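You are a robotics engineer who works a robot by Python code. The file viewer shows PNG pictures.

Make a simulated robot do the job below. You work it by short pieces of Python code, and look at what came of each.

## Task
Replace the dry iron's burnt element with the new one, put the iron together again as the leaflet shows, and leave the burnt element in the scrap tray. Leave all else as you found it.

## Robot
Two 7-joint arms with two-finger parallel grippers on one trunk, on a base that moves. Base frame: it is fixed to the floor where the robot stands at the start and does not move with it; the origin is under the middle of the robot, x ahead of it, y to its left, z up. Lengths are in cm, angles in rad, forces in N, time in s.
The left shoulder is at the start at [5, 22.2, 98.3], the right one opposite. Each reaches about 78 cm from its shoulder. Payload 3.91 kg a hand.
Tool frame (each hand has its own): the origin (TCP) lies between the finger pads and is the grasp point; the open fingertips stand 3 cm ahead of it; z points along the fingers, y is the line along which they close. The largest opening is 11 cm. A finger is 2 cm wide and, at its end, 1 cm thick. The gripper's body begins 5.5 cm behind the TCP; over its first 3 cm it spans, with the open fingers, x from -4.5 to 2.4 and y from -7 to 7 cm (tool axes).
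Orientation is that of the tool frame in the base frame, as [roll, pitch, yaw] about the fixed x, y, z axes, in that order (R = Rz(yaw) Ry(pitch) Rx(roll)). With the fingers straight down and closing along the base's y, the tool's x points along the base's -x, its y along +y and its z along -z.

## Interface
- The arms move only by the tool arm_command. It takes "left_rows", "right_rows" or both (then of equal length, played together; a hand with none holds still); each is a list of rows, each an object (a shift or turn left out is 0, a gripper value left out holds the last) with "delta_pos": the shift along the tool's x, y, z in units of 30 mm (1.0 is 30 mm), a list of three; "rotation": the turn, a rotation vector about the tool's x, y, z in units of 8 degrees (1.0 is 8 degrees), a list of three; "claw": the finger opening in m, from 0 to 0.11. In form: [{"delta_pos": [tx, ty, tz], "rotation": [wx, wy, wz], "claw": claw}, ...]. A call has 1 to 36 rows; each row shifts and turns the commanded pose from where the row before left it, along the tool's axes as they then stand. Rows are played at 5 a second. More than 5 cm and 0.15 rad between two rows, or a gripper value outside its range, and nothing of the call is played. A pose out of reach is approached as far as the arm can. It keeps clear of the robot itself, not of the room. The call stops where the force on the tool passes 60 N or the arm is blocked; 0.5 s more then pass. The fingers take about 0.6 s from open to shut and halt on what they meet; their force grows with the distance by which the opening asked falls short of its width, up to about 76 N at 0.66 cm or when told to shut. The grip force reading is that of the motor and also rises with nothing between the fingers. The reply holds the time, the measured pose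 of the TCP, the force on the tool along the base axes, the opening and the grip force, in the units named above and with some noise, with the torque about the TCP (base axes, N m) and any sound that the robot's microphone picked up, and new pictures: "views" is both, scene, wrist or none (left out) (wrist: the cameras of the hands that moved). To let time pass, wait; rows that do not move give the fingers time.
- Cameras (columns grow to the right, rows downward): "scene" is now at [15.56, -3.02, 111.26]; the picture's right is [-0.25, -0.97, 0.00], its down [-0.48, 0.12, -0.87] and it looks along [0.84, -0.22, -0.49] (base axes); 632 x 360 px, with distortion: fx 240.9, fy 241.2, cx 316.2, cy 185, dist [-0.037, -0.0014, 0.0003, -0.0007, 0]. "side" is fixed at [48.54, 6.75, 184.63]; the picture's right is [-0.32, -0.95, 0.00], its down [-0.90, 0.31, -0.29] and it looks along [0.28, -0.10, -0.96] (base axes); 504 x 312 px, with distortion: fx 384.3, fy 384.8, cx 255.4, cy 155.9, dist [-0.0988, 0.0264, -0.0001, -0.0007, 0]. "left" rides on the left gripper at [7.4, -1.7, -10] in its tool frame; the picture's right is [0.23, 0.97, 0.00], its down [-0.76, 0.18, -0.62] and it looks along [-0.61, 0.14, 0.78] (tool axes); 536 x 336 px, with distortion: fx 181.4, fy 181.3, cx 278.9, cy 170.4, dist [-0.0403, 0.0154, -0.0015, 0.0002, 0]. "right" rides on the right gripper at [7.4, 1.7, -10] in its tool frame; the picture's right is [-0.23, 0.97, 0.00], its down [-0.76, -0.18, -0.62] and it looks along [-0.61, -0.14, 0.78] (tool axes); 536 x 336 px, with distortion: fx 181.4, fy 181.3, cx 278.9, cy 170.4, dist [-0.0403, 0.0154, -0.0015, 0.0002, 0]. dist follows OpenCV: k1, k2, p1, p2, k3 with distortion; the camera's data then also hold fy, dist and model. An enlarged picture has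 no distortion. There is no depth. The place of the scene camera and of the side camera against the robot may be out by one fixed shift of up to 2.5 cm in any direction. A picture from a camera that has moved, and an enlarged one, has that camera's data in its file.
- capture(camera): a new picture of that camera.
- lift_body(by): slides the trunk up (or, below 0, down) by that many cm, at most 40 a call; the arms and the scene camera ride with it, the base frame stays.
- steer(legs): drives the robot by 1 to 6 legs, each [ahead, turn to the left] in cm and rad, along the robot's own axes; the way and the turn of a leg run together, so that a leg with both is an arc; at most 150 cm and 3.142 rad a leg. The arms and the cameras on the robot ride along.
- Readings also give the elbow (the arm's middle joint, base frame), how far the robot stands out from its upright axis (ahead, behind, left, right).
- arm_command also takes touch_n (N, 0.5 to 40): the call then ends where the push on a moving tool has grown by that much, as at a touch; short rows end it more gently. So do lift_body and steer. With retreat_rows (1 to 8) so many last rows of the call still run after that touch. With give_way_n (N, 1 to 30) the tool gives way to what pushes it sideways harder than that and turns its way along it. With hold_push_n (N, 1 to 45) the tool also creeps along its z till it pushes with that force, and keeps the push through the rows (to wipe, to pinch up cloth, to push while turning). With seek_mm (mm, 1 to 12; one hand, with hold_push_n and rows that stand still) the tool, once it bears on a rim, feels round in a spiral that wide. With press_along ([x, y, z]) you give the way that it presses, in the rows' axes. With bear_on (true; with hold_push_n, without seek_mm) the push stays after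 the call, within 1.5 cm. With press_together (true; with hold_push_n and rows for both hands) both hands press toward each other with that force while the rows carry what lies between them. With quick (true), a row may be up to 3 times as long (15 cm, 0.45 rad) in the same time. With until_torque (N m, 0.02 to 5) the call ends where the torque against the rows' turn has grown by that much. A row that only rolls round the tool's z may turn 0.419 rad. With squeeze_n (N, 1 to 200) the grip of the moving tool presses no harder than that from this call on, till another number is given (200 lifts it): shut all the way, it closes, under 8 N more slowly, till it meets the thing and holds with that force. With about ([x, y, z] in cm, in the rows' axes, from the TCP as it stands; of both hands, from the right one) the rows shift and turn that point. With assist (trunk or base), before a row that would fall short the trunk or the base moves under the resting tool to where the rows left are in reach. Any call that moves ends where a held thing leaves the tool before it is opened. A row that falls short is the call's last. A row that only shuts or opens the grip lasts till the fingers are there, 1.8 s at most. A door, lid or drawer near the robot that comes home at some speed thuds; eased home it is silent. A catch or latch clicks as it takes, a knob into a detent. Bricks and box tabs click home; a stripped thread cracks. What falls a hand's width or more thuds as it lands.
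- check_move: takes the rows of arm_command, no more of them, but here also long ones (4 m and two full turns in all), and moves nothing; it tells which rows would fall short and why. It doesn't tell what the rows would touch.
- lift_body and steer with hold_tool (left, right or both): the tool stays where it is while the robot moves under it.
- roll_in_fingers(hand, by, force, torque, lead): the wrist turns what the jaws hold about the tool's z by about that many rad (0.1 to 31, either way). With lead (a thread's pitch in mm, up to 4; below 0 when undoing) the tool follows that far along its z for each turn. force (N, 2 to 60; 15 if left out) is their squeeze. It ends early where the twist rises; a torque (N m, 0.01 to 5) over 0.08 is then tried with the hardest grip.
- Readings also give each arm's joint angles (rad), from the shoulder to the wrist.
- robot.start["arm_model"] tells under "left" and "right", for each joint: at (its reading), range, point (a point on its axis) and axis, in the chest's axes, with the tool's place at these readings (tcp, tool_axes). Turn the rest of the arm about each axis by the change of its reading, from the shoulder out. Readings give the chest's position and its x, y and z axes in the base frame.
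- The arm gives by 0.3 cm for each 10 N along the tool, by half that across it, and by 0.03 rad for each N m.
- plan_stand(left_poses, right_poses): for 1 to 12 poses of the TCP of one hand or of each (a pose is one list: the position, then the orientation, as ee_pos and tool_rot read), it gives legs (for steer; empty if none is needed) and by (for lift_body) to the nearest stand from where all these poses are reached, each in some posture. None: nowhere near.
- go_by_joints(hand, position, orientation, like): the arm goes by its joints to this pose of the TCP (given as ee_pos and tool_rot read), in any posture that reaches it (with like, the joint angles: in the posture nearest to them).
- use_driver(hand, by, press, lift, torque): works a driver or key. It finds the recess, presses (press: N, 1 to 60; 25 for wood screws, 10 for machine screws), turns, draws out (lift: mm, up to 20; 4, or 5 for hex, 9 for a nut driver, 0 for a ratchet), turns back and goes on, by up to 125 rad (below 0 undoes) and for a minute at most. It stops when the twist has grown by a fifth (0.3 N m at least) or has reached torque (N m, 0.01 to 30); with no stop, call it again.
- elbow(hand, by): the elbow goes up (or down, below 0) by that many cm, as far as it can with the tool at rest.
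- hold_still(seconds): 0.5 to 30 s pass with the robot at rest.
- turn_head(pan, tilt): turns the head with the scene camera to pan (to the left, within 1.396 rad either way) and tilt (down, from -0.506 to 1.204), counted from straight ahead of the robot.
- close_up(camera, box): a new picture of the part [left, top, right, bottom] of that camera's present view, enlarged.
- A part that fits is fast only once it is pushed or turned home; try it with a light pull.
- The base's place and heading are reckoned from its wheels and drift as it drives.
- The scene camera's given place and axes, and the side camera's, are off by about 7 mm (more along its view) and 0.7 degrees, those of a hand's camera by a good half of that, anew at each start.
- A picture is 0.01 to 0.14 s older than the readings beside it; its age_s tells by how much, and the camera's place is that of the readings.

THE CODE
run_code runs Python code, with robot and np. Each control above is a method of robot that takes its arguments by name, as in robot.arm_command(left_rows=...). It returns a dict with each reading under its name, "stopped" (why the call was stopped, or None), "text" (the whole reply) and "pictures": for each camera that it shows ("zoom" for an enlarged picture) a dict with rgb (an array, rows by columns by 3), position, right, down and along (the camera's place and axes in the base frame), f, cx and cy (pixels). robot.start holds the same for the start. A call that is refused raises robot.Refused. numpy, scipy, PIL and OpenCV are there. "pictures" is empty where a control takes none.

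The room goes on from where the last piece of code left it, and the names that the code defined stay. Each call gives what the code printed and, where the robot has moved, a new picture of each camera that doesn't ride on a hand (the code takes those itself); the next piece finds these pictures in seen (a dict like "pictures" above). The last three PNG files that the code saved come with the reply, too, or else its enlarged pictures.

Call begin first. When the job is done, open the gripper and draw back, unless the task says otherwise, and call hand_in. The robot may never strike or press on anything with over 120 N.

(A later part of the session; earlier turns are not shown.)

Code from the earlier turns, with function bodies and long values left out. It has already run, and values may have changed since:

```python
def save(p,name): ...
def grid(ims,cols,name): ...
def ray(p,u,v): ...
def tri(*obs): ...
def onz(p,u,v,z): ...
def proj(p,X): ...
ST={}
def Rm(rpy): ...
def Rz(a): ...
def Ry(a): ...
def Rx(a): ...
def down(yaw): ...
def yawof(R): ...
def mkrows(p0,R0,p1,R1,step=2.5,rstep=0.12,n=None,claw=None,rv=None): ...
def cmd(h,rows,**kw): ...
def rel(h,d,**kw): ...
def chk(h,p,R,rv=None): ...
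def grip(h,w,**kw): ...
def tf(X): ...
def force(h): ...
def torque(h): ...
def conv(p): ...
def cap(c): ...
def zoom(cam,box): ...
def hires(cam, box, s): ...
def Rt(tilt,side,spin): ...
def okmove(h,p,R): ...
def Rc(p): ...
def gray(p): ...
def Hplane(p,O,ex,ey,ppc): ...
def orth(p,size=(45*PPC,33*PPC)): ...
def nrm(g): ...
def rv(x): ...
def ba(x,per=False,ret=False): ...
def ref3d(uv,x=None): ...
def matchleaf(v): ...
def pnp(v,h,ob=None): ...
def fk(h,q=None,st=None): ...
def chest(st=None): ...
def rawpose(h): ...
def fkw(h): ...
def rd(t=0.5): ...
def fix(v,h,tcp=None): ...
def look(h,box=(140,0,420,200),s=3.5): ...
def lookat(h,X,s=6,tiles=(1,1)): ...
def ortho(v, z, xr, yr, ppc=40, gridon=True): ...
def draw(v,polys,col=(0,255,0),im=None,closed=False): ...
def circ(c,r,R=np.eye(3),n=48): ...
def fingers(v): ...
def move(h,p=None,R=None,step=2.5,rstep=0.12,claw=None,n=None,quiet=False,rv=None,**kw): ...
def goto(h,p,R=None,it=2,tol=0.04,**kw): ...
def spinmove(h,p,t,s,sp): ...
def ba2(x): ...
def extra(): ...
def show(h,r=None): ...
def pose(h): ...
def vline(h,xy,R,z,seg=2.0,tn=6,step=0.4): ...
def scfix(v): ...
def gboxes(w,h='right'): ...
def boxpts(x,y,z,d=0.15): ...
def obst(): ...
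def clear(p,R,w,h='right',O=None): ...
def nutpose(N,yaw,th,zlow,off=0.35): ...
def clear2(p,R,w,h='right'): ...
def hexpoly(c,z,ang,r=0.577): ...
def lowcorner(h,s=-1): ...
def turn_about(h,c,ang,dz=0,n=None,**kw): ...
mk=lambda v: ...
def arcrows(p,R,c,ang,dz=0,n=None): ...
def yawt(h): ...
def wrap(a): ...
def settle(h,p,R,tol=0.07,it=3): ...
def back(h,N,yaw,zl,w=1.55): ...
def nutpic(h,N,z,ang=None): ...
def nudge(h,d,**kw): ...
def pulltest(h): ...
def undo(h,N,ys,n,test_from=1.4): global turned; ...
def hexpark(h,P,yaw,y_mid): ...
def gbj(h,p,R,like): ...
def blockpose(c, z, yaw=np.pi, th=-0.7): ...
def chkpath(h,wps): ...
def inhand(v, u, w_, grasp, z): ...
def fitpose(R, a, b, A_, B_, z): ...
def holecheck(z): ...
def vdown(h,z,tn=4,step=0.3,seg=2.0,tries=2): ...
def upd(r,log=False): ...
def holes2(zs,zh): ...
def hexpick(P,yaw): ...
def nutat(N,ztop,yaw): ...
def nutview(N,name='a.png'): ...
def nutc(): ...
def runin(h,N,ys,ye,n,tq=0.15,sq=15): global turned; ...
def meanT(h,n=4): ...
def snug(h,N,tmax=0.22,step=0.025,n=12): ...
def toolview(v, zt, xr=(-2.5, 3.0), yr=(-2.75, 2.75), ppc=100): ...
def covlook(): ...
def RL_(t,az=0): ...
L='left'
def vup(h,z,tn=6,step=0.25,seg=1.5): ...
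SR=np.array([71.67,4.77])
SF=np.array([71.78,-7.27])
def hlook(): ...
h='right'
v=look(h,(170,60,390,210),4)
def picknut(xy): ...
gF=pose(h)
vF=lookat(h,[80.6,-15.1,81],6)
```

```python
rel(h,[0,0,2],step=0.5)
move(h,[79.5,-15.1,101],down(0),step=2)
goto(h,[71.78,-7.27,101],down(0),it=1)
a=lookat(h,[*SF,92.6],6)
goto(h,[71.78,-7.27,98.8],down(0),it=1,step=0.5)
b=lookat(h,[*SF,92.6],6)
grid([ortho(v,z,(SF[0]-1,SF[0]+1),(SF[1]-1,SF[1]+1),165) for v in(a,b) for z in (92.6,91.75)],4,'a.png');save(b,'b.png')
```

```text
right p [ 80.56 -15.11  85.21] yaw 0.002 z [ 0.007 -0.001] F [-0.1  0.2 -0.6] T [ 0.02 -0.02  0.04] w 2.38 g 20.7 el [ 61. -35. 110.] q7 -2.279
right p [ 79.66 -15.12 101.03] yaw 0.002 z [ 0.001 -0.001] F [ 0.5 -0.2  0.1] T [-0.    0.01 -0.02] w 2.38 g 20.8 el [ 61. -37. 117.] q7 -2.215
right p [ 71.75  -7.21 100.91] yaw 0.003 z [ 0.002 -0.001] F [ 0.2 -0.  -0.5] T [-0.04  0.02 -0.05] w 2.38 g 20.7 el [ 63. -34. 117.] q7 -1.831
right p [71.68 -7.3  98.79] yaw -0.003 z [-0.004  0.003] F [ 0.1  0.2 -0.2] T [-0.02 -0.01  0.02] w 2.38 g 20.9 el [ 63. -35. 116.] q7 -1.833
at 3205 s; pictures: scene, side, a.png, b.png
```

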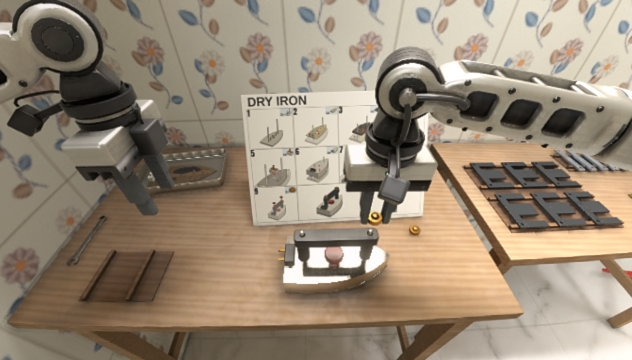

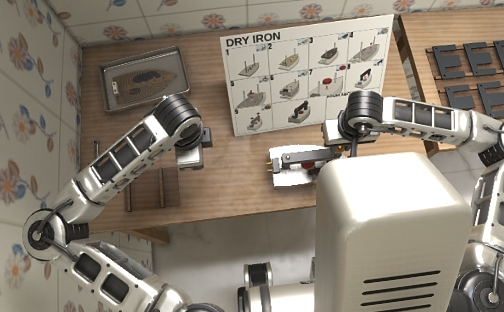

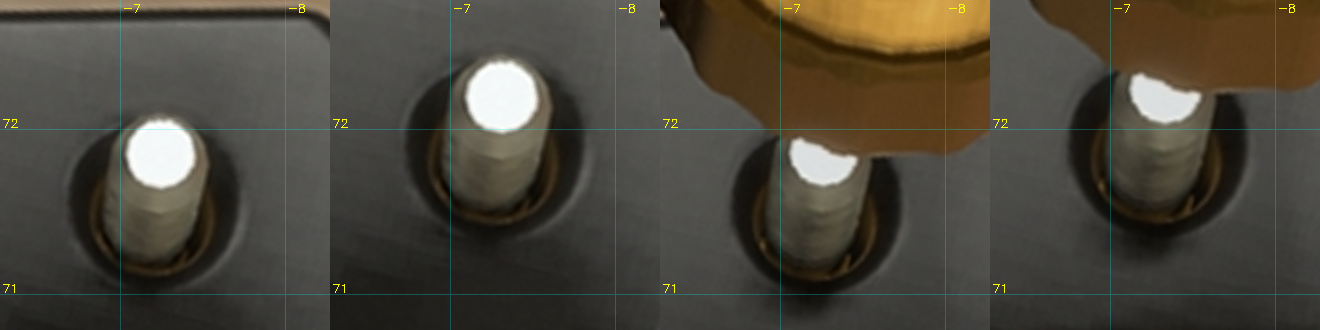

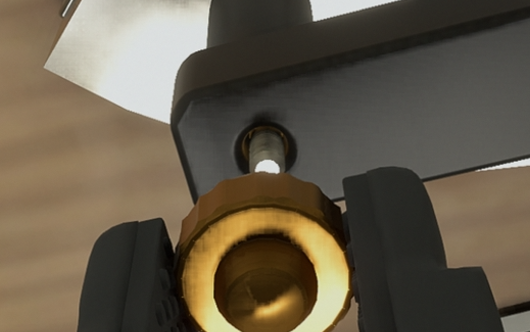

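```python
SF=np.array([71.80,-7.24])
goto(h,[71.79,-7.22,96.4],down(0.3),step=0.4,touch_n=3)
print(settle(h,np.array([71.79,-7.22,96.4]),down(0.3),0.05))
for k in range(10):
    r=nudge(h,[0,0,-0.13]);show(h)
    if force(h)[2]>2: break
save(zoom('scene',[340,195,410,240]),'c.png')
```

```text
right p [71.76 -7.2  96.39] yaw 0.301 z [-0.004 -0.008] F [ 0.1 -0.4 -0.4] T [0.03 0.02 0.  ] w 2.38 g 21.0 el [ 62. -34. 115.] q7 -2.138
[-0.028  0.017 -0.009]
right p [71.68 -7.19 96.24] yaw 0.300 z [-0.006 -0.007] F [ 0.   0.2 -0.4] T [ 0.02 -0.02  0.01] w 2.38 g 20.0 el [ 62. -34. 115.] q7 -2.136
right p [71.72 -7.14 96.17] yaw 0.301 z [-0.005 -0.006] F [ 0.3 -0.3 -0.2] T [-0.01  0.01  0.04] w 2.38 g 20.4 el [ 62. -34. 115.] q7 -2.138
right p [71.72 -7.18 96.03] yaw 0.301 z [-0.005 -0.007] F [-0.2 -0.1 -0. ] T [0.01 0.   0.  ] w 2.38 g 20.5 el [ 62. -34. 115.] q7 -2.138
right p [71.72 -7.14 95.93] yaw 0.302 z [-0.005 -0.007] F [ 0.4 -0.1  1.1] T [-0.   -0.03  0.  ] w 2.38 g 21.0 el [ 62. -34. 114.] q7 -2.138
right p [71.72 -7.15 95.94] yaw 0.302 z [-0.004 -0.008] F [-0.4 -0.1  4.5] T [-0.01 -0.01  0.  ] w 2.38 g 20.4 el [ 62. -34. 114.] q7 -2.138
at 3214 s; pictures: scene, side, c.png
```

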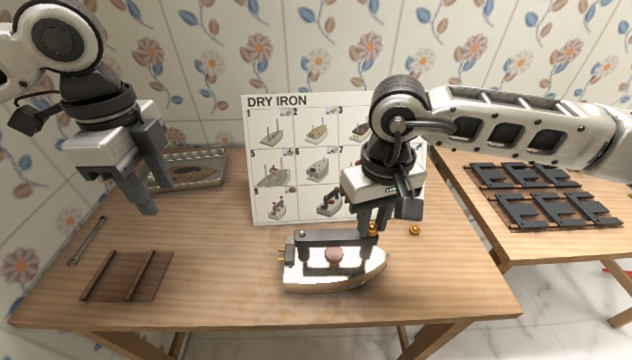

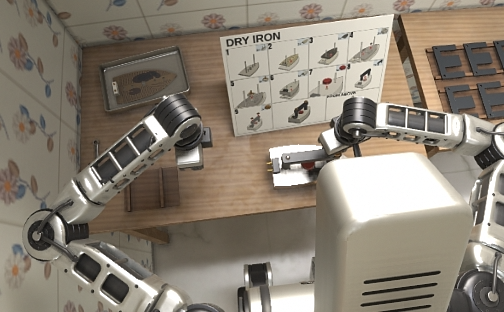

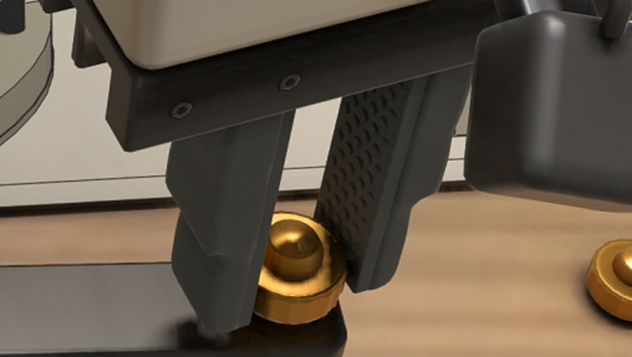

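```python
nudge(h,[0.09,-0.09,0.25]);show(h)
for k in range(8):
    r=nudge(h,[0,0,-0.13]);show(h)
    if force(h)[2]>2: break
```

```text
right p [71.83 -7.27 95.97] yaw 0.301 z [-0.005 -0.007] F [ 0.   0.6 -0.1] T [ 0.01  0.01 -0.02] w 2.38 g 20.5 el [ 62. -34. 115.] q7 -2.143
right p [71.79 -7.25 95.98] yaw 0.302 z [-0.004 -0.007] F [ 0.1 -0.3  2.4] T [-0.01 -0.   -0.02] w 2.38 g 20.7 el [ 62. -35. 114.] q7 -2.143
at 3216 s; pictures: scene, side
```

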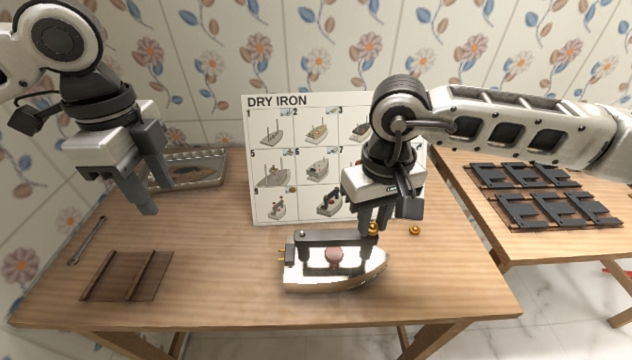

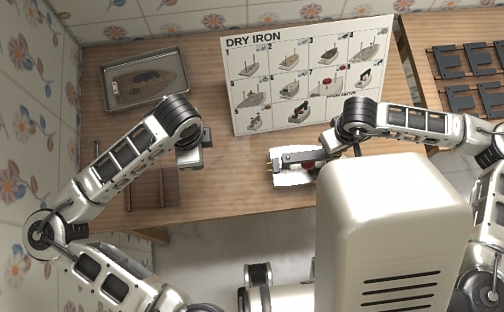

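```python
r=upd(robot.arm_command(right_rows=[{}]*6,hold_push_n=6,seek_mm=2.5))
print(r['text'][-700:]);rd();show(h)
save(zoom('scene',[340,195,410,240]),'c.png')
```

```text
que: [-0.07, 0.05, -0.03]
right_width: 2.25
right_grip_force: 20.3
right_joint angles: [1.424, 0.585, -1.511, 1.895, -1.689, 1.597, -2.147]
right_elbow: [53.5, -46.58, 114.2]
right joints allow a turn about the tool's z of: [5.236, -0.873]
the right tool went since the first touch: [0.04, 0.04, -0.51]
trunk travel left (down, up): [-42.1, 6.2]
robot x, y, heading: [31.65, -4.12, -0.218]
stands out: [45.2, 29.3, 52.7, 42.8]
chest position: [31.89, -3.77, 117.99]
chest axes: [[0.9751, -0.2216, 0.0001], [0.2216, 0.9751, 0.0], [0.0, 0.0, 1.0]]
head pan, tilt: [0.0, 0.749]
stopped in row 6 (right hand): it sank and bears again, or is held from two sides; the commanded pose is now the measured one
right p [71.84 -7.23 95.41] yaw 0.302 z [-0.008 -0.008] F [-0.5  0.1  0.2] T [-0.03 -0.02 -0.01] w 2.25 g 20.3 el [ 62. -34. 114.] q7 -2.147
at 3218 s; pictures: scene, side, c.png
```

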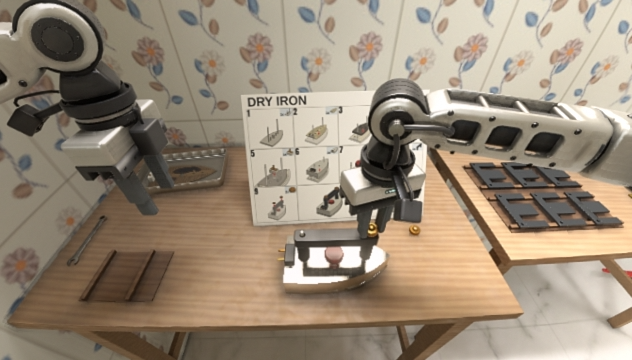

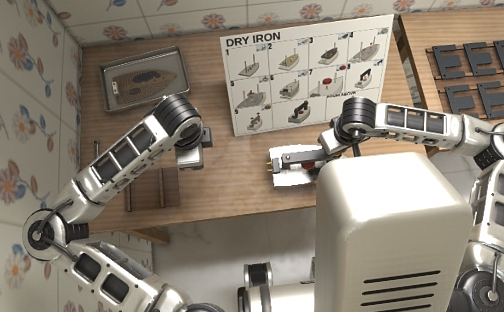

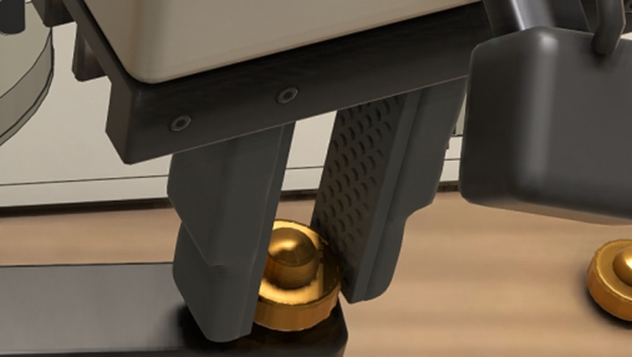

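```python
v=lookat(h,[*SF,93],6)
grid([toolview(vF,gF[0][2]-80.85,(-1.75,1.75),(-1.75,1.75),150),toolview(v,gF[0][2]-80.85,(-1.75,1.75),(-1.75,1.75),150)],2,'a.png');save(v,'b.png')
```

```text
at 3218 s; pictures: a.png, b.png
```

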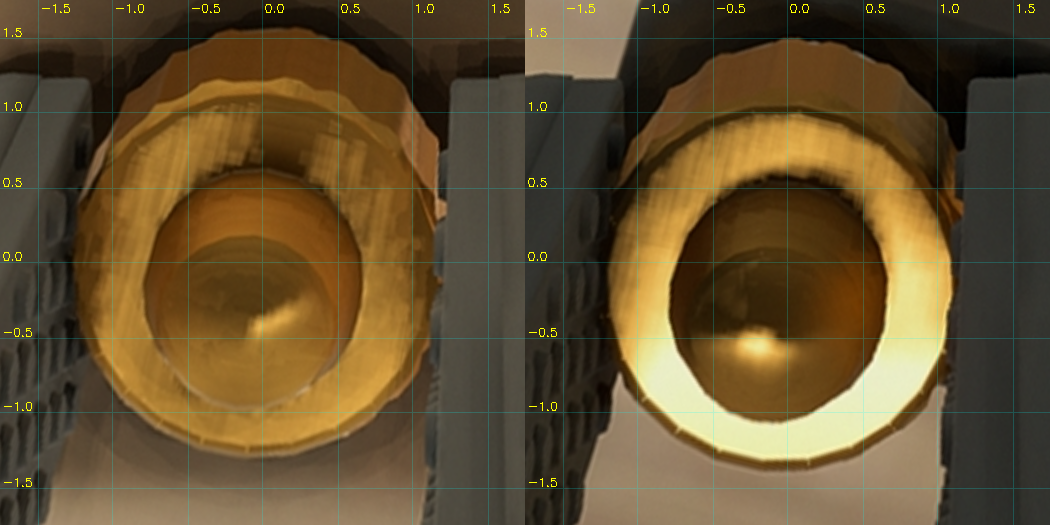

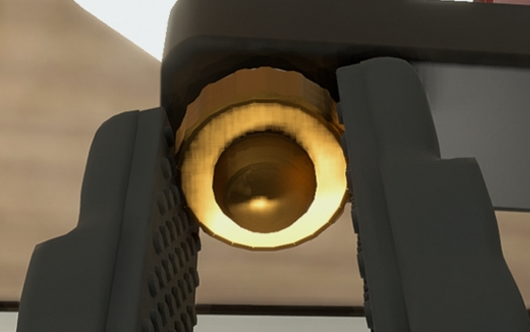

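```python
p,R=pose(h);CF=(p+R@np.array([-0.02,-0.02,3.0]))[:2];print(CF)
nudge(h,[0,0,-0.13]);show(h)
for k in range(4):
    r=turn_about(h,CF,-1.15,dz=-0.02,until_torque=0.15);st=r['stopped'];ex_=extra();rd();show(h)
    if ex_: print(ex_)
    if st: print(st);break
```

```text
[71.846 -7.264]
right p [71.83 -7.22 95.42] yaw 0.302 z [-0.007 -0.008] F [ 0.1 -0.   2.9] T [-0.06 -0.    0.03] w 2.25 g 21.2 el [ 62. -34. 114.] q7 -2.147
right p [71.89 -7.27 95.5 ] yaw -0.850 z [-0.008  0.001] F [-0.5 -2.9  5.4] T [-0.07  0.02  0.02] w 2.25 g 20.4 el [ 62. -34. 113.] q7 -1.005
right p [71.81 -7.28 95.44] yaw -1.996 z [-0.008  0.007] F [-2.1 -2.5  3.3] T [-0.08  0.07  0.02] w 2.25 g 20.3 el [ 62. -34. 112.] q7 0.134
right p [71.79 -7.22 95.41] yaw 3.134 z [0.007 0.011] F [-1.7 -2.2  3.5] T [-0.2   0.03  0.07] w 2.25 g 20.7 el [ 62. -34. 111.] q7 1.288
right p [71.85 -7.19 95.31] yaw 1.992 z [ 0.01  -0.005] F [-4.1 -2.   1.5] T [-0.01  0.11  0.01] w 2.25 g 20.5 el [ 61. -33. 109.] q7 2.423
at 3232 s; pictures: scene, side
```

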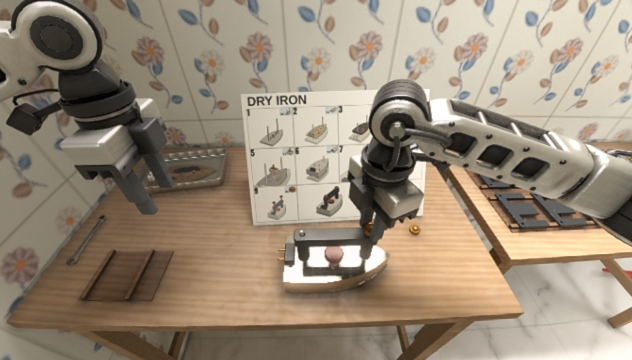

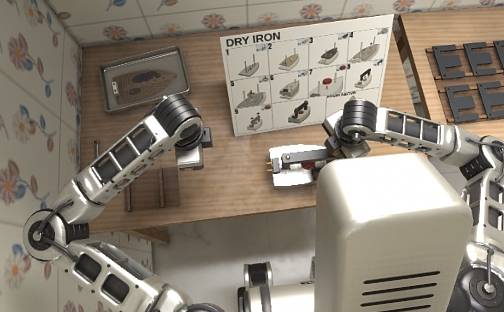

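```python
def rewind(c,z,yaw=0.4,w=3.1):
    cmd(h,[{'claw':w/100},{}]);rd()
    y=yawt(h);ang=(yaw-y)%(2*np.pi)
    if ang>5.6: ang-=2*np.pi
    p,R=pose(h)
    n=max(1,int(np.ceil(abs(ang)/0.13)))
    r=turn_about(h,p[:2],ang,n=n);rd()
    assert not r['stopped'],r['stopped']
    e=settle(h,np.array([c[0],c[1],z]),down(yaw),0.06);show(h)
def stroke(c,ang=4.5,parts=3,tq=0.1):
    tot=0
    for k in range(parts):
        y0=yawt(h)
        r=turn_about(h,c,-ang/parts,dz=-0.1*ang/parts/(2*np.pi),until_torque=tq);st=r['stopped'];ex_=extra();rd();show(h)
        tot+=(y0-yawt(h)+1)%(2*np.pi)-1
        if ex_: print(ex_)
        if st: print(st);return tot,True
    return tot,False
CF=np.array([71.81,-7.26])
rewind(CF,95.15)
grip(h,0,squeeze_n=25);rd();show(h)
t,s=stroke(CF);turnF=4.6+t;print(turnF)
print(pulltest(h));show(h)
```

```text
right p [71.8  -7.14 95.11] yaw 0.401 z [-0.004  0.   ] F [0.4 0.1 0. ] T [0.03 0.03 0.02] w 3.14 g 0.1 el [ 62. -34. 114.] q7 -2.244
right p [71.82 -7.24 95.1 ] yaw 0.398 z [ 0.001 -0.009] F [ 0.1 -1.5  0.2] T [0.02 0.   0.02] w 2.23 g 21.4 el [ 62. -34. 114.] q7 -2.239
right p [71.82 -7.24 95.1 ] yaw 0.398 z [ 0.001 -0.009] F [ 0.4 -2.6  0.3] T [0.01 0.   0.05] w 2.23 g 21.6 el [ 62. -34. 114.] q7 -2.239
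right p [71.88 -7.28 95.05] yaw -1.106 z [-0.007 -0.004] F [-0.6 -3.7 -0.2] T [-0.01 -0.    0.05] w 2.24 g 21.7 el [ 62. -34. 113.] q7 -0.747
right p [71.74 -7.23 95.12] yaw -2.606 z [-0.001  0.01 ] F [-0.2 -3.2  0.3] T [-0.13  0.02  0.02] w 2.25 g 22.0 el [ 61. -34. 111.] q7 0.744
right p [71.77 -7.22 95.18] yaw 2.183 z [0.002 0.006] F [-2.5 -1.5 -0.1] T [ 0.02 -0.04  0.  ] w 2.25 g 21.3 el [ 61. -34. 109.] q7 2.224
9.097979233980526
(True, np.float64(-3.98))
right p [71.77 -7.25 95.19] yaw 2.187 z [-0.002  0.006] F [-4.7 -1.4  0.1] T [-0.02 -0.   -0.01] w 2.25 g 22.0 el [ 61. -34. 109.] q7 2.218
at 3261 s; pictures: scene, side
```

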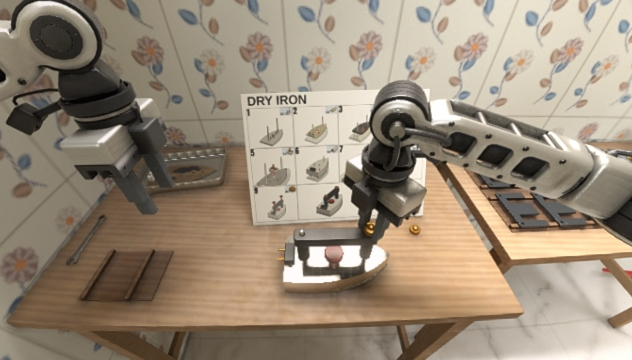

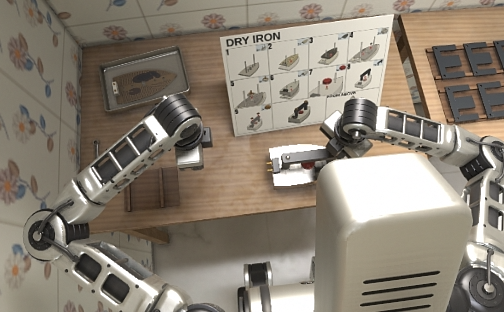

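```python
CF=np.array([71.77,-7.29])
for k in range(5):
    zc=95.1-0.1*(turnF-4.6)/(2*np.pi)+0.08
    rewind(CF,max(zc,94.98))
    grip(h,0,squeeze_n=25);rd();show(h)
    t,s=stroke(CF);turnF+=t;print('total',turnF,turnF/2/np.pi)
    if s: break
save(zoom('scene',[270,180,400,300]),'c.png')
```

```text
right p [71.82 -7.32 95.07] yaw 0.397 z [-0.    -0.001] F [-0.1  0.   0.2] T [-0.01 -0.01  0.02] w 3.14 g 0.1 el [ 62. -34. 114.] q7 -2.243
right p [71.8  -7.29 95.07] yaw 0.397 z [-0.002  0.   ] F [-0.8  1.2  0. ] T [ 0.01  0.01 -0.01] w 2.38 g 20.6 el [ 62. -34. 114.] q7 -2.244
right p [71.8  -7.29 95.07] yaw 0.397 z [-0.001 -0.   ] F [-2.3  2.4 -0.2] T [ 0.05 -0.02  0.03] w 2.38 g 20.8 el [ 62. -34. 114.] q7 -2.244
right p [71.91 -7.29 95.06] yaw -1.102 z [-0.003  0.009] F [-2.6  2.6  0.1] T [ 0.09 -0.01 -0.01] w 2.35 g 22.2 el [ 62. -34. 112.] q7 -0.754
right p [71.73 -7.33 95.  ] yaw -2.601 z [0.012 0.001] F [-0.4  2.7 -0.1] T [-0.07 -0.01  0.  ] w 2.23 g 20.7 el [ 61. -34. 111.] q7 0.747
right p [71.78 -7.15 95.04] yaw 2.180 z [ 0.001 -0.008] F [1.1 5.  0.2] T [ 0.18 -0.    0.03] w 2.23 g 20.2 el [ 61. -34. 109.] q7 2.231
total 13.598627888007853 2.1642888476437507
right p [71.78 -7.3  95.1 ] yaw 0.402 z [-0.003  0.006] F [-0.1 -0.1  0.5] T [ 0.01 -0.01 -0.01] w 3.16 g 0.1 el [ 62. -35. 114.] q7 -2.25
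right p [71.78 -7.29 95.1 ] yaw 0.402 z [-0.003  0.006] F [ 0.2 -0.1  0. ] T [-0.04 -0.02  0.03] w 2.38 g 20.6 el [ 62. -35. 114.] q7 -2.25
right p [71.78 -7.3  95.1 ] yaw 0.402 z [-0.003  0.006] F [ 0.  -0.  -0.1] T [ 0.01 -0.01  0.02] w 2.38 g 20.3 el [ 62. -35. 114.] q7 -2.25
right p [71.86 -7.27 95.06] yaw -1.105 z [0.004 0.005] F [3.1 2.9 0.1] T [ 0.04  0.03 -0.01] w 2.24 g 20.2 el [ 62. -35. 112.] q7 -0.749
right p [71.78 -7.27 95.04] yaw -2.601 z [ 0.012 -0.002] F [1.  4.3 0.4] T [ 0.21 -0.01  0.01] w 2.24 g 22.5 el [ 62. -34. 111.] q7 0.749
right p [71.78 -7.27 95.06] yaw 2.182 z [ 0.    -0.015] F [1.2 4.5 0.2] T [ 0.16 -0.03  0.  ] w 2.24 g 22.3 el [ 61. -34. 109.] q7 2.231
total 18.1016282526799 2.8809636144259145
right p [71.89 -7.2  95.07] yaw 0.402 z [-0.001 -0.001] F [0.6 0.2 0.1] T [-0.    0.02  0.01] w 3.17 g 0.0 el [ 62. -35. 114.] q7 -2.248
right p [71.88 -7.29 95.  ] yaw 0.401 z [ 0.006 -0.   ] F [ 1.  -0.7  0.1] T [-0.02 -0.05  0.02] w 2.36 g 20.4 el [ 62. -35. 113.] q7 -2.244
right p [71.89 -7.29 95.  ] yaw 0.402 z [ 0.008 -0.   ] F [ 2.6 -0.2  0.3] T [-0.01 -0.09  0.02] w 2.36 g 19.9 el [ 62. -35. 113.] q7 -2.244
right p [71.88 -7.36 95.15] yaw -1.104 z [ 0.001 -0.007] F [ 3.9 -0.2  1. ] T [ 0.   -0.15 -0.03] w 2.33 g 21.5 el [ 62. -34. 112.] q7 -0.747
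right p [71.59 -7.4  95.08] yaw -2.602 z [-0.009  0.002] F [3.4 0.3 0.4] T [-0.04 -0.06 -0.01] w 2.27 g 20.9 el [ 62. -34. 111.] q7 0.742
right p [71.62 -7.27 95.13] yaw 2.177 z [-0.    0.01] F [-0.2 -1.9 -2.4] T [-0.03 -0.04 -0.03] w 2.27 g 20.9 el [ 61. -34. 109.] q7 2.236
total 22.609440492599248 3.5984042149392277
right p [71.77 -7.31 94.8 ] yaw 0.401 z [ 0.001 -0.001] F [ 0.2 -0.   0. ] T [-0.    0.02 -0.03] w 3.14 g 0.0 el [ 62. -34. 114.] q7 -2.244
right p [71.8  -7.27 94.82] yaw 0.401 z [ 0.003 -0.001] F [-0.1 -1.4  0.4] T [0.05 0.01 0.01] w 2.36 g 19.9 el [ 62. -34. 113.] q7 -2.244
right p [71.79 -7.27 94.83] yaw 0.401 z [ 0.003 -0.001] F [-0.  -2.8  0.8] T [ 0.02 -0.01  0.  ] w 2.36 g 20.2 el [ 62. -34. 113.] q7 -2.244
right p [71.63 -7.38 94.69] yaw -1.098 z [-0.001 -0.006] F [-2.8 -3.   0.5] T [-0.08 -0.06  0.05] w 2.24 g 20.1 el [ 62. -34. 113.] q7 -0.744
right p [71.62 -7.34 94.64] yaw -1.592 z [-0.004 -0.006] F [-0.4 -0.7 -0.5] T [-0.04 -0.07 -0.04] w 2.24 g 20.2 el [ 62. -34. 112.] q7 -0.253
stopped in row 6 (right hand): the torque grew by the amount asked; the commanded pose is now the measured one
total 24.603023989741608 3.9156928829758617
at 3362 s; pictures: scene, side, c.png
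```

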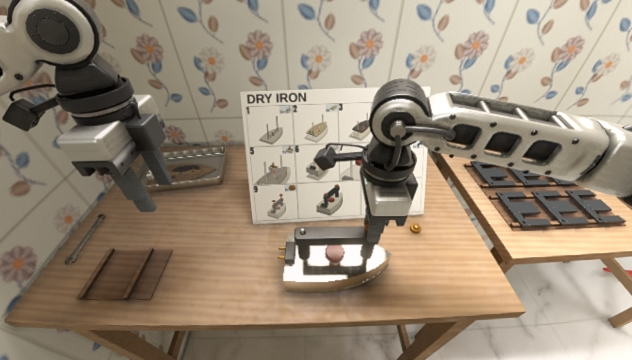

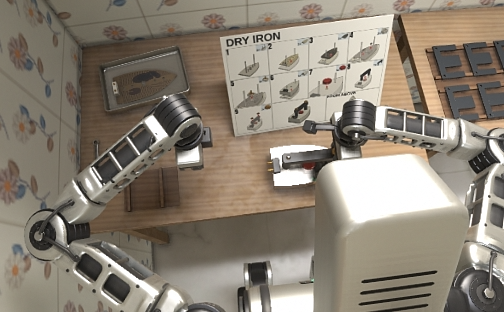

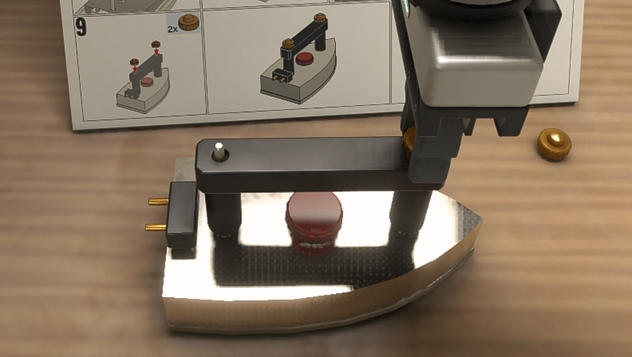

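```python
CF=np.array([71.79,-7.27])
cmd(h,[{'claw':0.031},{}]);rd()
rel(h,[0,0,0.5],step=0.2)
settle(h,np.array([*CF,95.05]),down(-0.6),0.06);show(h)
grip(h,0,squeeze_n=30);rd();show(h)
def feel(c,step=0.15,n=12,tmax=0.12):
    y0=yawt(h)
    for i in range(n):
        r=turn_about(h,c,-step,dz=-0.1*step/2/np.pi,n=max(1,int(np.ceil(step/0.05))));ex_=extra();T=meanT(h,2)
        print('%.1f deg'%np.degrees((y0-yawt(h)+1)%(2*np.pi)-1),'Tz %.3f'%T[2],'F',np.round(force(h),1),'w',ST[h+'_width'],np.round(pose(h)[0],2),*ex_)
        if T[2]>tmax: break
    return (y0-yawt(h)+1)%(2*np.pi)-1
turnF+=feel(CF,0.15,14,0.1);print(turnF/2/np.pi)
save(zoom('scene',[270,180,400,300]),'c.png')
```

```text
right p [71.67 -7.26 95.23] yaw -1.593 z [-0.006 -0.006] F [ 0.5 -0.2  0.2] T [0.02 0.02 0.01] w 3.15 g 0.2 el [ 62. -34. 112.] q7 -0.253
right p [71.77 -7.16 95.08] yaw -0.600 z [-0.005 -0.002] F [-0.   0.   0.3] T [-0.03 -0.01 -0.02] w 3.15 g 0.1 el [ 62. -34. 113.] q7 -1.244
right p [71.67 -7.34 95.07] yaw -0.604 z [-0.001 -0.004] F [-1.9 -3.3  0.7] T [-0.01  0.04 -0.05] w 2.33 g 28.2 el [ 62. -34. 113.] q7 -1.239
right p [71.67 -7.34 95.07] yaw -0.603 z [-0.001 -0.003] F [-2.5 -4.5  0.9] T [-0.01  0.04 -0.03] w 2.33 g 28.2 el [ 62. -34. 113.] q7 -1.239
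8.3 deg Tz -0.010 F [-0.9 -3.9 -0.1] w 2.25 [71.63 -7.26 95.13]
16.7 deg Tz 0.050 F [-2.3 -1.6 -0.4] w 2.24 [71.63 -7.31 95.08]
25.3 deg Tz 0.060 F [-0.4 -3.8  0.6] w 2.24 [71.67 -7.29 95.11]
34.2 deg Tz 0.080 F [-0.1 -3.7  0.7] w 2.24 [71.69 -7.27 95.12]
42.4 deg Tz 0.095 F [-0.3 -3.7  0.1] w 2.24 [71.66 -7.25 95.08]
51.2 deg Tz 0.090 F [-0.8 -4.3  0.2] w 2.24 [71.76 -7.29 95.12]
59.6 deg Tz 0.085 F [-0.7 -4.5 -0.4] w 2.25 [71.73 -7.23 95.12]
68.4 deg Tz 0.080 F [ 0.5 -4.3 -0.2] w 2.25 [71.77 -7.27 95.14]
77.1 deg Tz 0.110 F [ 2.5 -3.7  0.4] w 2.25 [71.81 -7.27 95.1 ]
4.129776845350613
at 3388 s; pictures: scene, side, c.png
```

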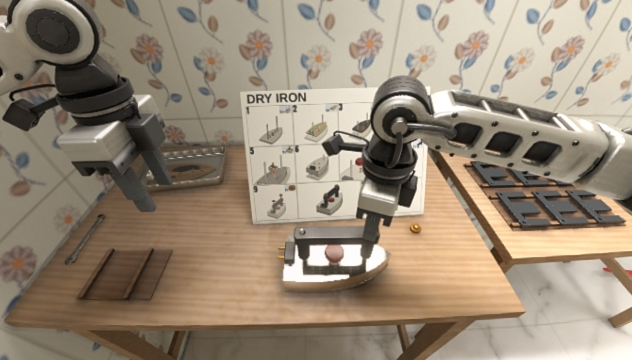

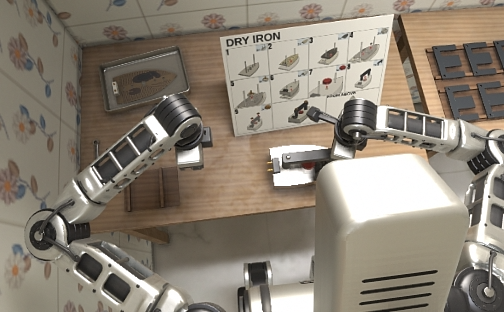

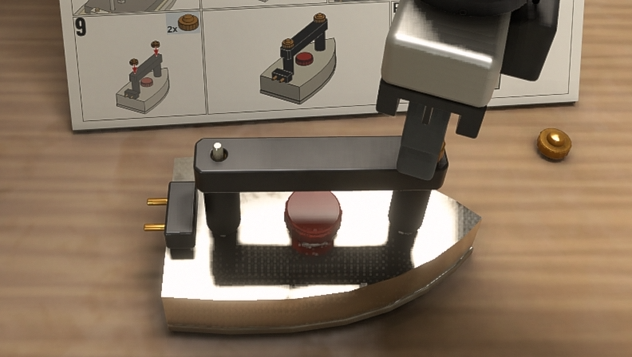

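```python
turn_about(h,CF,0.02,n=1)
cmd(h,[{'claw':0.034},{}]);rd()
rel(h,[0,0,2],step=0.4,touch_n=3)
move(h,[72,-8,101],down(-1.0),quiet=True)
goto(h,[80.0,-21.1,99],down(0),it=0)
goto(h,[80.6,-21.1,90],down(0),it=0)
gR,vR=picknut([80.68,-21.12])
grid([toolview(vF,gF[0][2]-80.85,(-1.75,1.75),(-1.75,1.75),150),toolview(vR,gR[0][2]-80.85,(-1.75,1.75),(-1.75,1.75),150)],2,'a.png')
```

```text
right p [71.66 -7.09 97.06] yaw -1.925 z [0.002 0.005] F [ 0.2  0.6 -1.1] T [-0.02 -0.01 -0.02] w 3.44 g 0.0 el [ 62. -34. 112.] q7 0.086
right p [ 79.87 -21.15  99.03] yaw -0.003 z [-0.005  0.001] F [-0.   0.2  0.4] T [-0.01 -0.03  0.02] w 3.44 g 0.1 el [ 58. -40. 115.] q7 -2.361
right p [ 80.65 -20.98  89.89] yaw -0.001 z [ 0.001 -0.001] F [-0.   0.1 -0.1] T [ 0.01 -0.03 -0.02] w 3.44 g 0.0 el [ 58. -39. 112.] q7 -2.395
right p [ 80.67 -21.19  85.96] yaw -0.001 z [ 0.002 -0.   ] F [-0.4  0.1 -0. ] T [ 0.   -0.01 -0.01] w 3.63 g 0.0 el [ 58. -39. 110.] q7 -2.416
right p [ 80.66 -21.16  83.27] yaw 0.005 z [-0.007 -0.009] F [ 0.2 -0.   0.3] T [-0.02 -0.02  0.02] w 3.63 g 0.1 el [ 58. -38. 109.] q7 -2.436
right p [ 80.66 -21.16  83.27] yaw 0.005 z [-0.007 -0.009] F [-0.  0. -0.] T [-0.01  0.02 -0.03] w 2.39 g 20.6 el [ 58. -38. 109.] q7 -2.436
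right p [ 80.66 -21.16  83.27] yaw 0.005 z [-0.007 -0.009] F [-0.1 -0.3  0.5] T [-0.01 -0.02 -0.02] w 2.39 g 20.7 el [ 58. -38. 109.] q7 -2.436
at 3408 s; pictures: scene, side, a.png
```

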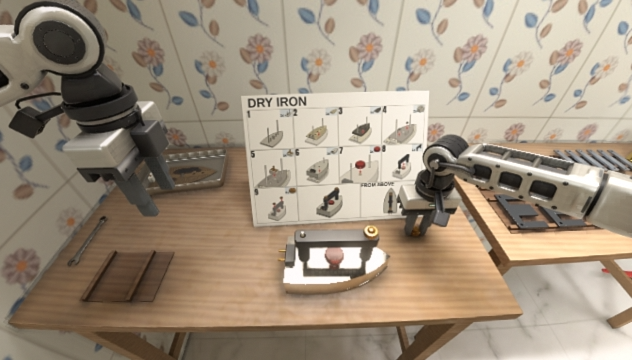

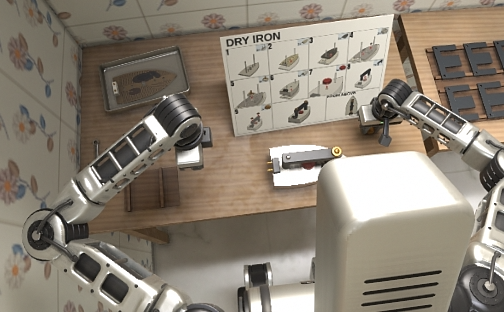

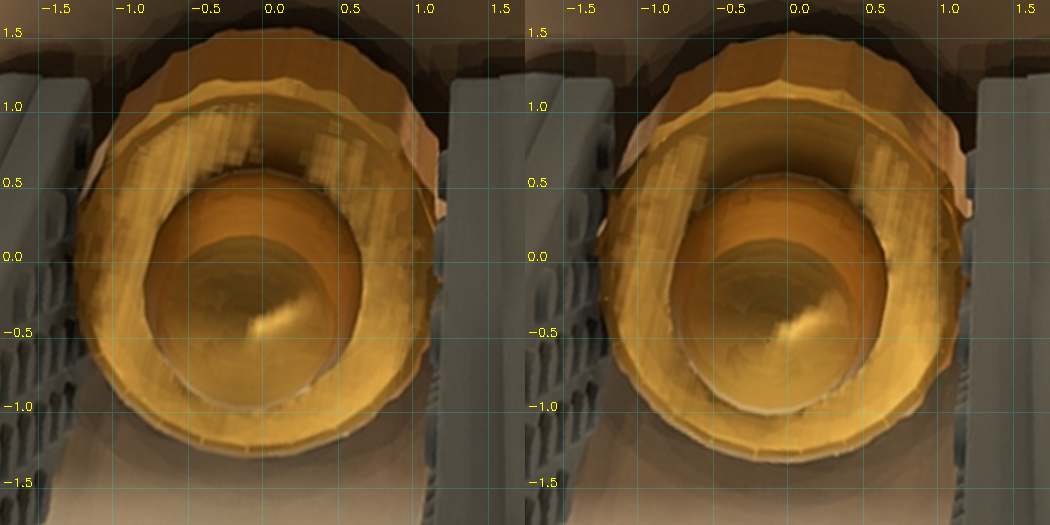

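```python
rel(h,[0,0,2],step=0.5)
move(h,[79.5,-21.1,101],down(0),step=2)
goto(h,[71.7,4.77,101],down(0),it=1)
a=lookat(h,[*SR,92.6],6)
goto(h,[71.7,4.77,100],down(-np.pi/2),it=1,step=0.5)
b=lookat(h,[*SR,92.6],6)
grid([ortho(v,z,(SR[0]-1,SR[0]+1),(SR[1]-1,SR[1]+1),165) for v in(a,b) for z in (92.65,91.75)],4,'a.png');save(b,'b.png')
```

```text
right p [ 80.68 -21.09  85.31] yaw 0.007 z [-0.007 -0.008] F [-0.6  1.2 -1.8] T [ 0.    0.   -0.01] w 2.39 g 20.8 el [ 58. -38. 110.] q7 -2.426
right p [ 79.32 -21.19 101.1 ] yaw -0.002 z [-0.003  0.   ] F [ 0.2  0.1 -0.7] T [ 0.02 -0.01  0.  ] w 2.39 g 21.1 el [ 58. -40. 116.] q7 -2.344
right p [ 71.71   4.83 101.04] yaw 0.005 z [-0.001 -0.001] F [-0.1 -0.3 -0.1] T [ 0.   -0.01  0.  ] w 2.39 g 20.5 el [ 66. -23. 116.] q7 -1.7
right p [ 71.74   4.76 100.03] yaw -1.572 z [ 0.003 -0.002] F [ 0.2  0.2 -0.5] T [ 0.03 -0.01 -0.04] w 2.39 g 21.0 el [ 66. -23. 115.] q7 -0.126
at 3420 s; pictures: scene, side, a.png, b.png
```

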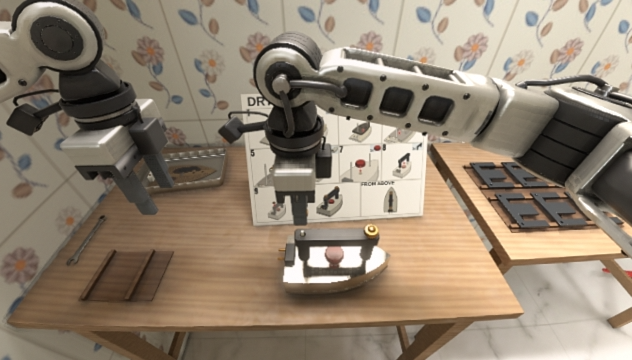

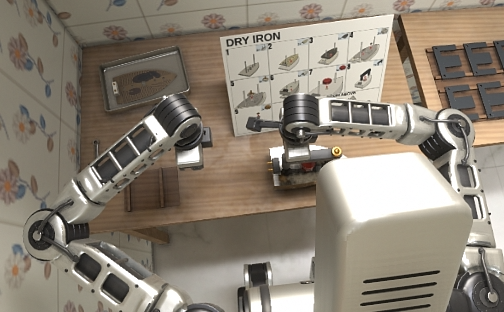

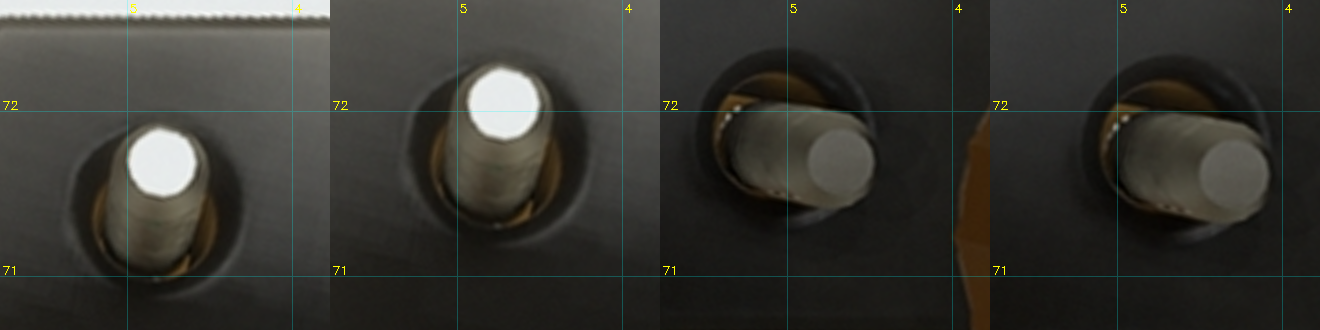

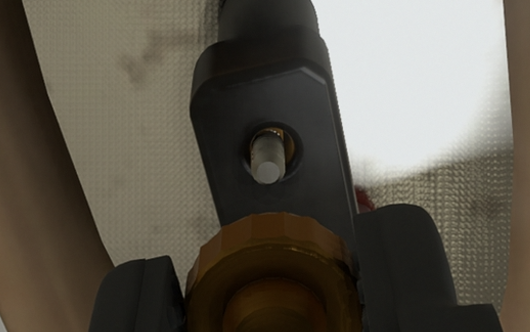

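```python
goto(h,[71.70,4.78,98],down(0.3),it=0)
goto(h,[71.70,4.78,96.4],down(0.3),step=0.4,touch_n=3)
print(settle(h,np.array([71.70,4.78,96.4]),down(0.3),0.05))
for k in range(10):
    r=nudge(h,[0,0,-0.13]);show(h)
    if force(h)[2]>2: break
if pose(h)[0][2]>95.75:
    r=upd(robot.arm_command(right_rows=[{}]*6,hold_push_n=6,seek_mm=2.5))
    print([x for x in r['text'].split('\n') if 'first touch' in x],r['stopped']);rd();show(h)
v=lookat(h,[*SR,93],6)
grid([toolview(vR,gR[0][2]-80.85,(-1.75,1.75),(-1.75,1.75),150),toolview(v,gR[0][2]-80.85,(-1.75,1.75),(-1.75,1.75),150)],2,'a.png')
save(zoom('scene',[270,195,340,240]),'c.png')
```

```text
right p [71.75  4.77 98.04] yaw 0.300 z [-0.005  0.002] F [ 0.   0.  -0.8] T [-0.01 -0.   -0.02] w 2.39 g 21.2 el [ 66. -24. 115.] q7 -2.0
right p [71.65  4.75 96.47] yaw 0.299 z [0.004 0.003] F [ 0.1 -0.1 -0.2] T [-0.   -0.03  0.  ] w 2.39 g 21.1 el [ 66. -24. 114.] q7 -1.993
[ 0.021 -0.033  0.068]
right p [71.75  4.76 96.4 ] yaw 0.300 z [-0.004  0.003] F [ 0.  -0.  -0.5] T [ 0.01  0.01 -0.01] w 2.39 g 20.3 el [ 66. -24. 114.] q7 -2.002
right p [71.75  4.75 96.3 ] yaw 0.300 z [-0.004  0.003] F [-0.4 -0.2 -0.3] T [ 0.02  0.   -0.01] w 2.39 g 20.9 el [ 66. -24. 114.] q7 -2.002
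right p [71.77  4.76 96.14] yaw 0.298 z [-0.004  0.004] F [ 0.   0.  -0.6] T [ 0.02 -0.02  0.  ] w 2.39 g 20.9 el [ 66. -24. 114.] q7 -2.002
right p [71.78  4.74 95.92] yaw 0.298 z [-0.005  0.002] F [-0.  -0.1 -0.3] T [-0.01 -0.    0.  ] w 2.39 g 20.8 el [ 66. -24. 114.] q7 -2.002
right p [71.8   4.75 95.8 ] yaw 0.298 z [-0.005  0.003] F [-0.1  0.4  0.1] T [-0.08  0.02  0.02] w 2.39 g 20.5 el [ 66. -24. 114.] q7 -2.004
right p [71.82  4.74 95.68] yaw 0.298 z [-0.004  0.003] F [ 0.5 -0.1  0. ] T [-0.01 -0.   -0.01] w 2.39 g 21.0 el [ 66. -24. 114.] q7 -2.004
right p [71.74  4.8  95.54] yaw 0.300 z [-0.004  0.002] F [ 0.7 -0.1 -1.4] T [-0.04 -0.04  0.  ] w 2.38 g 20.4 el [ 66. -23. 114.] q7 -2.004
right p [71.72  4.75 95.48] yaw 0.299 z [-0.006  0.001] F [ 0.1 -0.4  2.3] T [-0.01 -0.03 -0.01] w 2.38 g 20.7 el [ 66. -24. 114.] q7 -2.004
at 3439 s; pictures: scene, side, a.png, c.png
```

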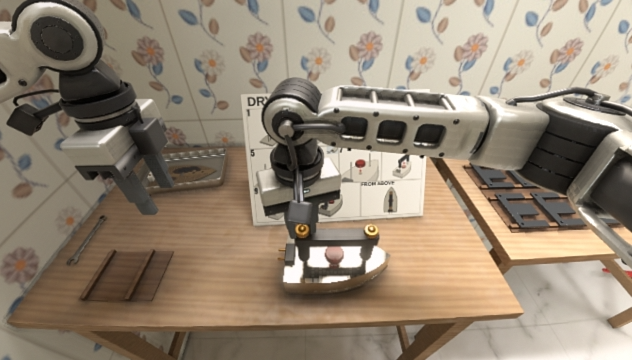

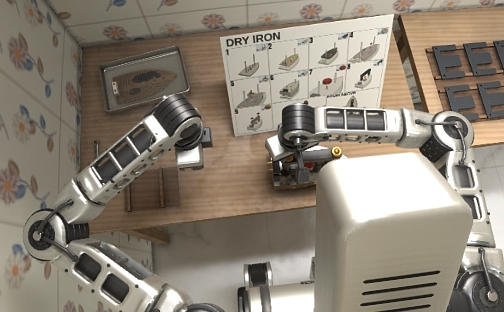

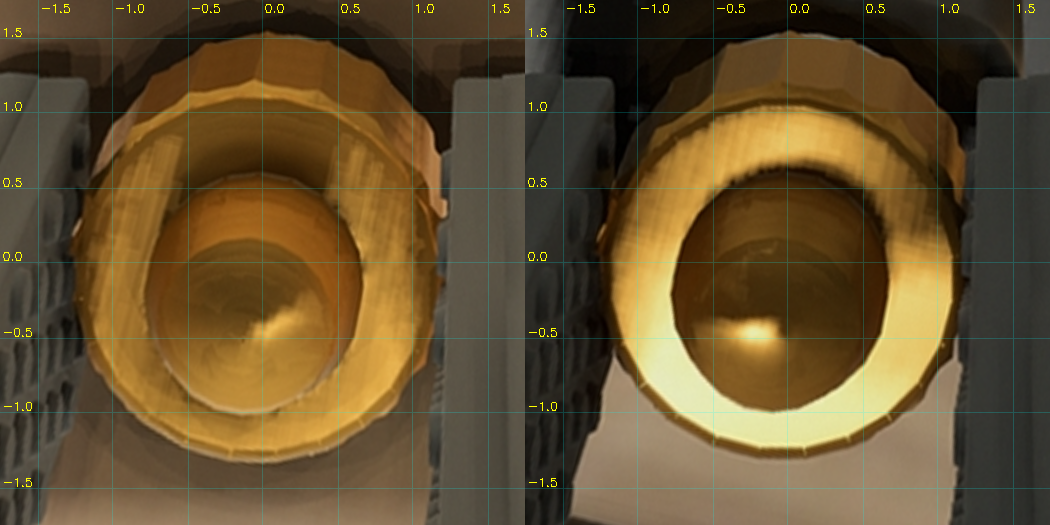

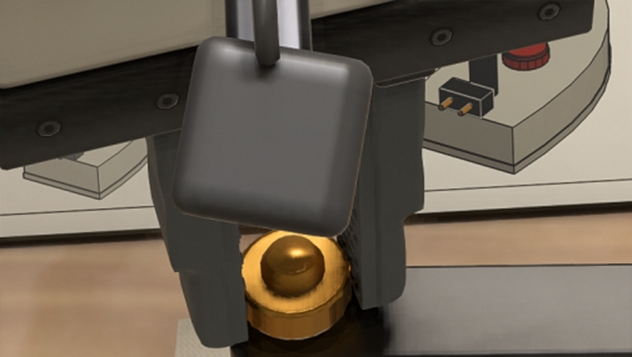

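```python
CR=np.array([71.72,4.76])
nudge(h,[0,0,-0.06]);show(h)
t,s=stroke(CR,tq=0.15);turnR=t
if not s:
    rewind(CR,95.2)
    grip(h,0,squeeze_n=25);rd();show(h)
    t,s=stroke(CR,tq=0.12);turnR+=t
print(turnR);print(pulltest(h));show(h)
```

```text
right p [71.75  4.75 95.54] yaw 0.299 z [-0.004  0.001] F [ 0.1 -0.4  2.6] T [-0.06 -0.02 -0.01] w 2.38 g 20.5 el [ 66. -24. 114.] q7 -2.004
right p [71.68  4.69 95.44] yaw -1.201 z [0.001 0.005] F [-2.3 -1.2  2.7] T [ 0.03 -0.03  0.03] w 2.24 g 20.1 el [ 66. -23. 112.] q7 -0.513
right p [71.72  4.76 95.38] yaw -2.704 z [ 0.006 -0.003] F [-0.4 -2.6  3.1] T [-0.03  0.01  0.03] w 2.24 g 20.4 el [ 65. -23. 110.] q7 0.977
right p [71.69  4.66 95.42] yaw 2.079 z [-0.003 -0.004] F [-0.4 -2.5  0.4] T [-0.09  0.    0.04] w 2.24 g 20.4 el [ 66. -23. 111.] q7 2.473
right p [71.63  4.85 95.37] yaw 0.401 z [-0.003 -0.   ] F [-0.1 -0.2  0. ] T [-0.01  0.01 -0.01] w 3.15 g 0.1 el [ 66. -24. 116.] q7 -2.094
right p [71.7   4.7  95.37] yaw 0.399 z [-0.002 -0.003] F [ 0.1 -1.5  0.4] T [ 0.07  0.01 -0.02] w 2.26 g 20.8 el [ 66. -24. 116.] q7 -2.094
right p [71.7   4.7  95.37] yaw 0.399 z [-0.002 -0.003] F [-0.4 -3.3  0.2] T [-0.03  0.   -0.02] w 2.26 g 20.3 el [ 66. -24. 116.] q7 -2.094
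right p [71.68  4.7  95.29] yaw -1.101 z [-0.005  0.002] F [ 0.4  0.1 -0.1] T [-0.01  0.01 -0.03] w 2.26 g 20.6 el [ 66. -24. 114.] q7 -0.6
right p [71.7   4.78 95.26] yaw -2.606 z [0.004 0.005] F [-0.5 -5.5  0.7] T [-0.17 -0.03  0.06] w 2.26 g 20.3 el [ 66. -24. 113.] q7 0.901
right p [71.72  4.7  95.27] yaw 2.179 z [ 0.002 -0.004] F [-2.2 -4.3 -0.2] T [-0.1   0.01  0.03] w 2.26 g 20.2 el [ 66. -23. 111.] q7 2.384
9.005852773240496
(True, np.float64(-4.3))
right p [71.75  4.67 95.25] yaw 2.177 z [ 0.003 -0.004] F [-0.6 -4.3 -0. ] T [-0.15  0.01  0.02] w 2.26 g 20.6 el [ 66. -23. 111.] q7 2.386
at 3479 s; pictures: scene, side
```

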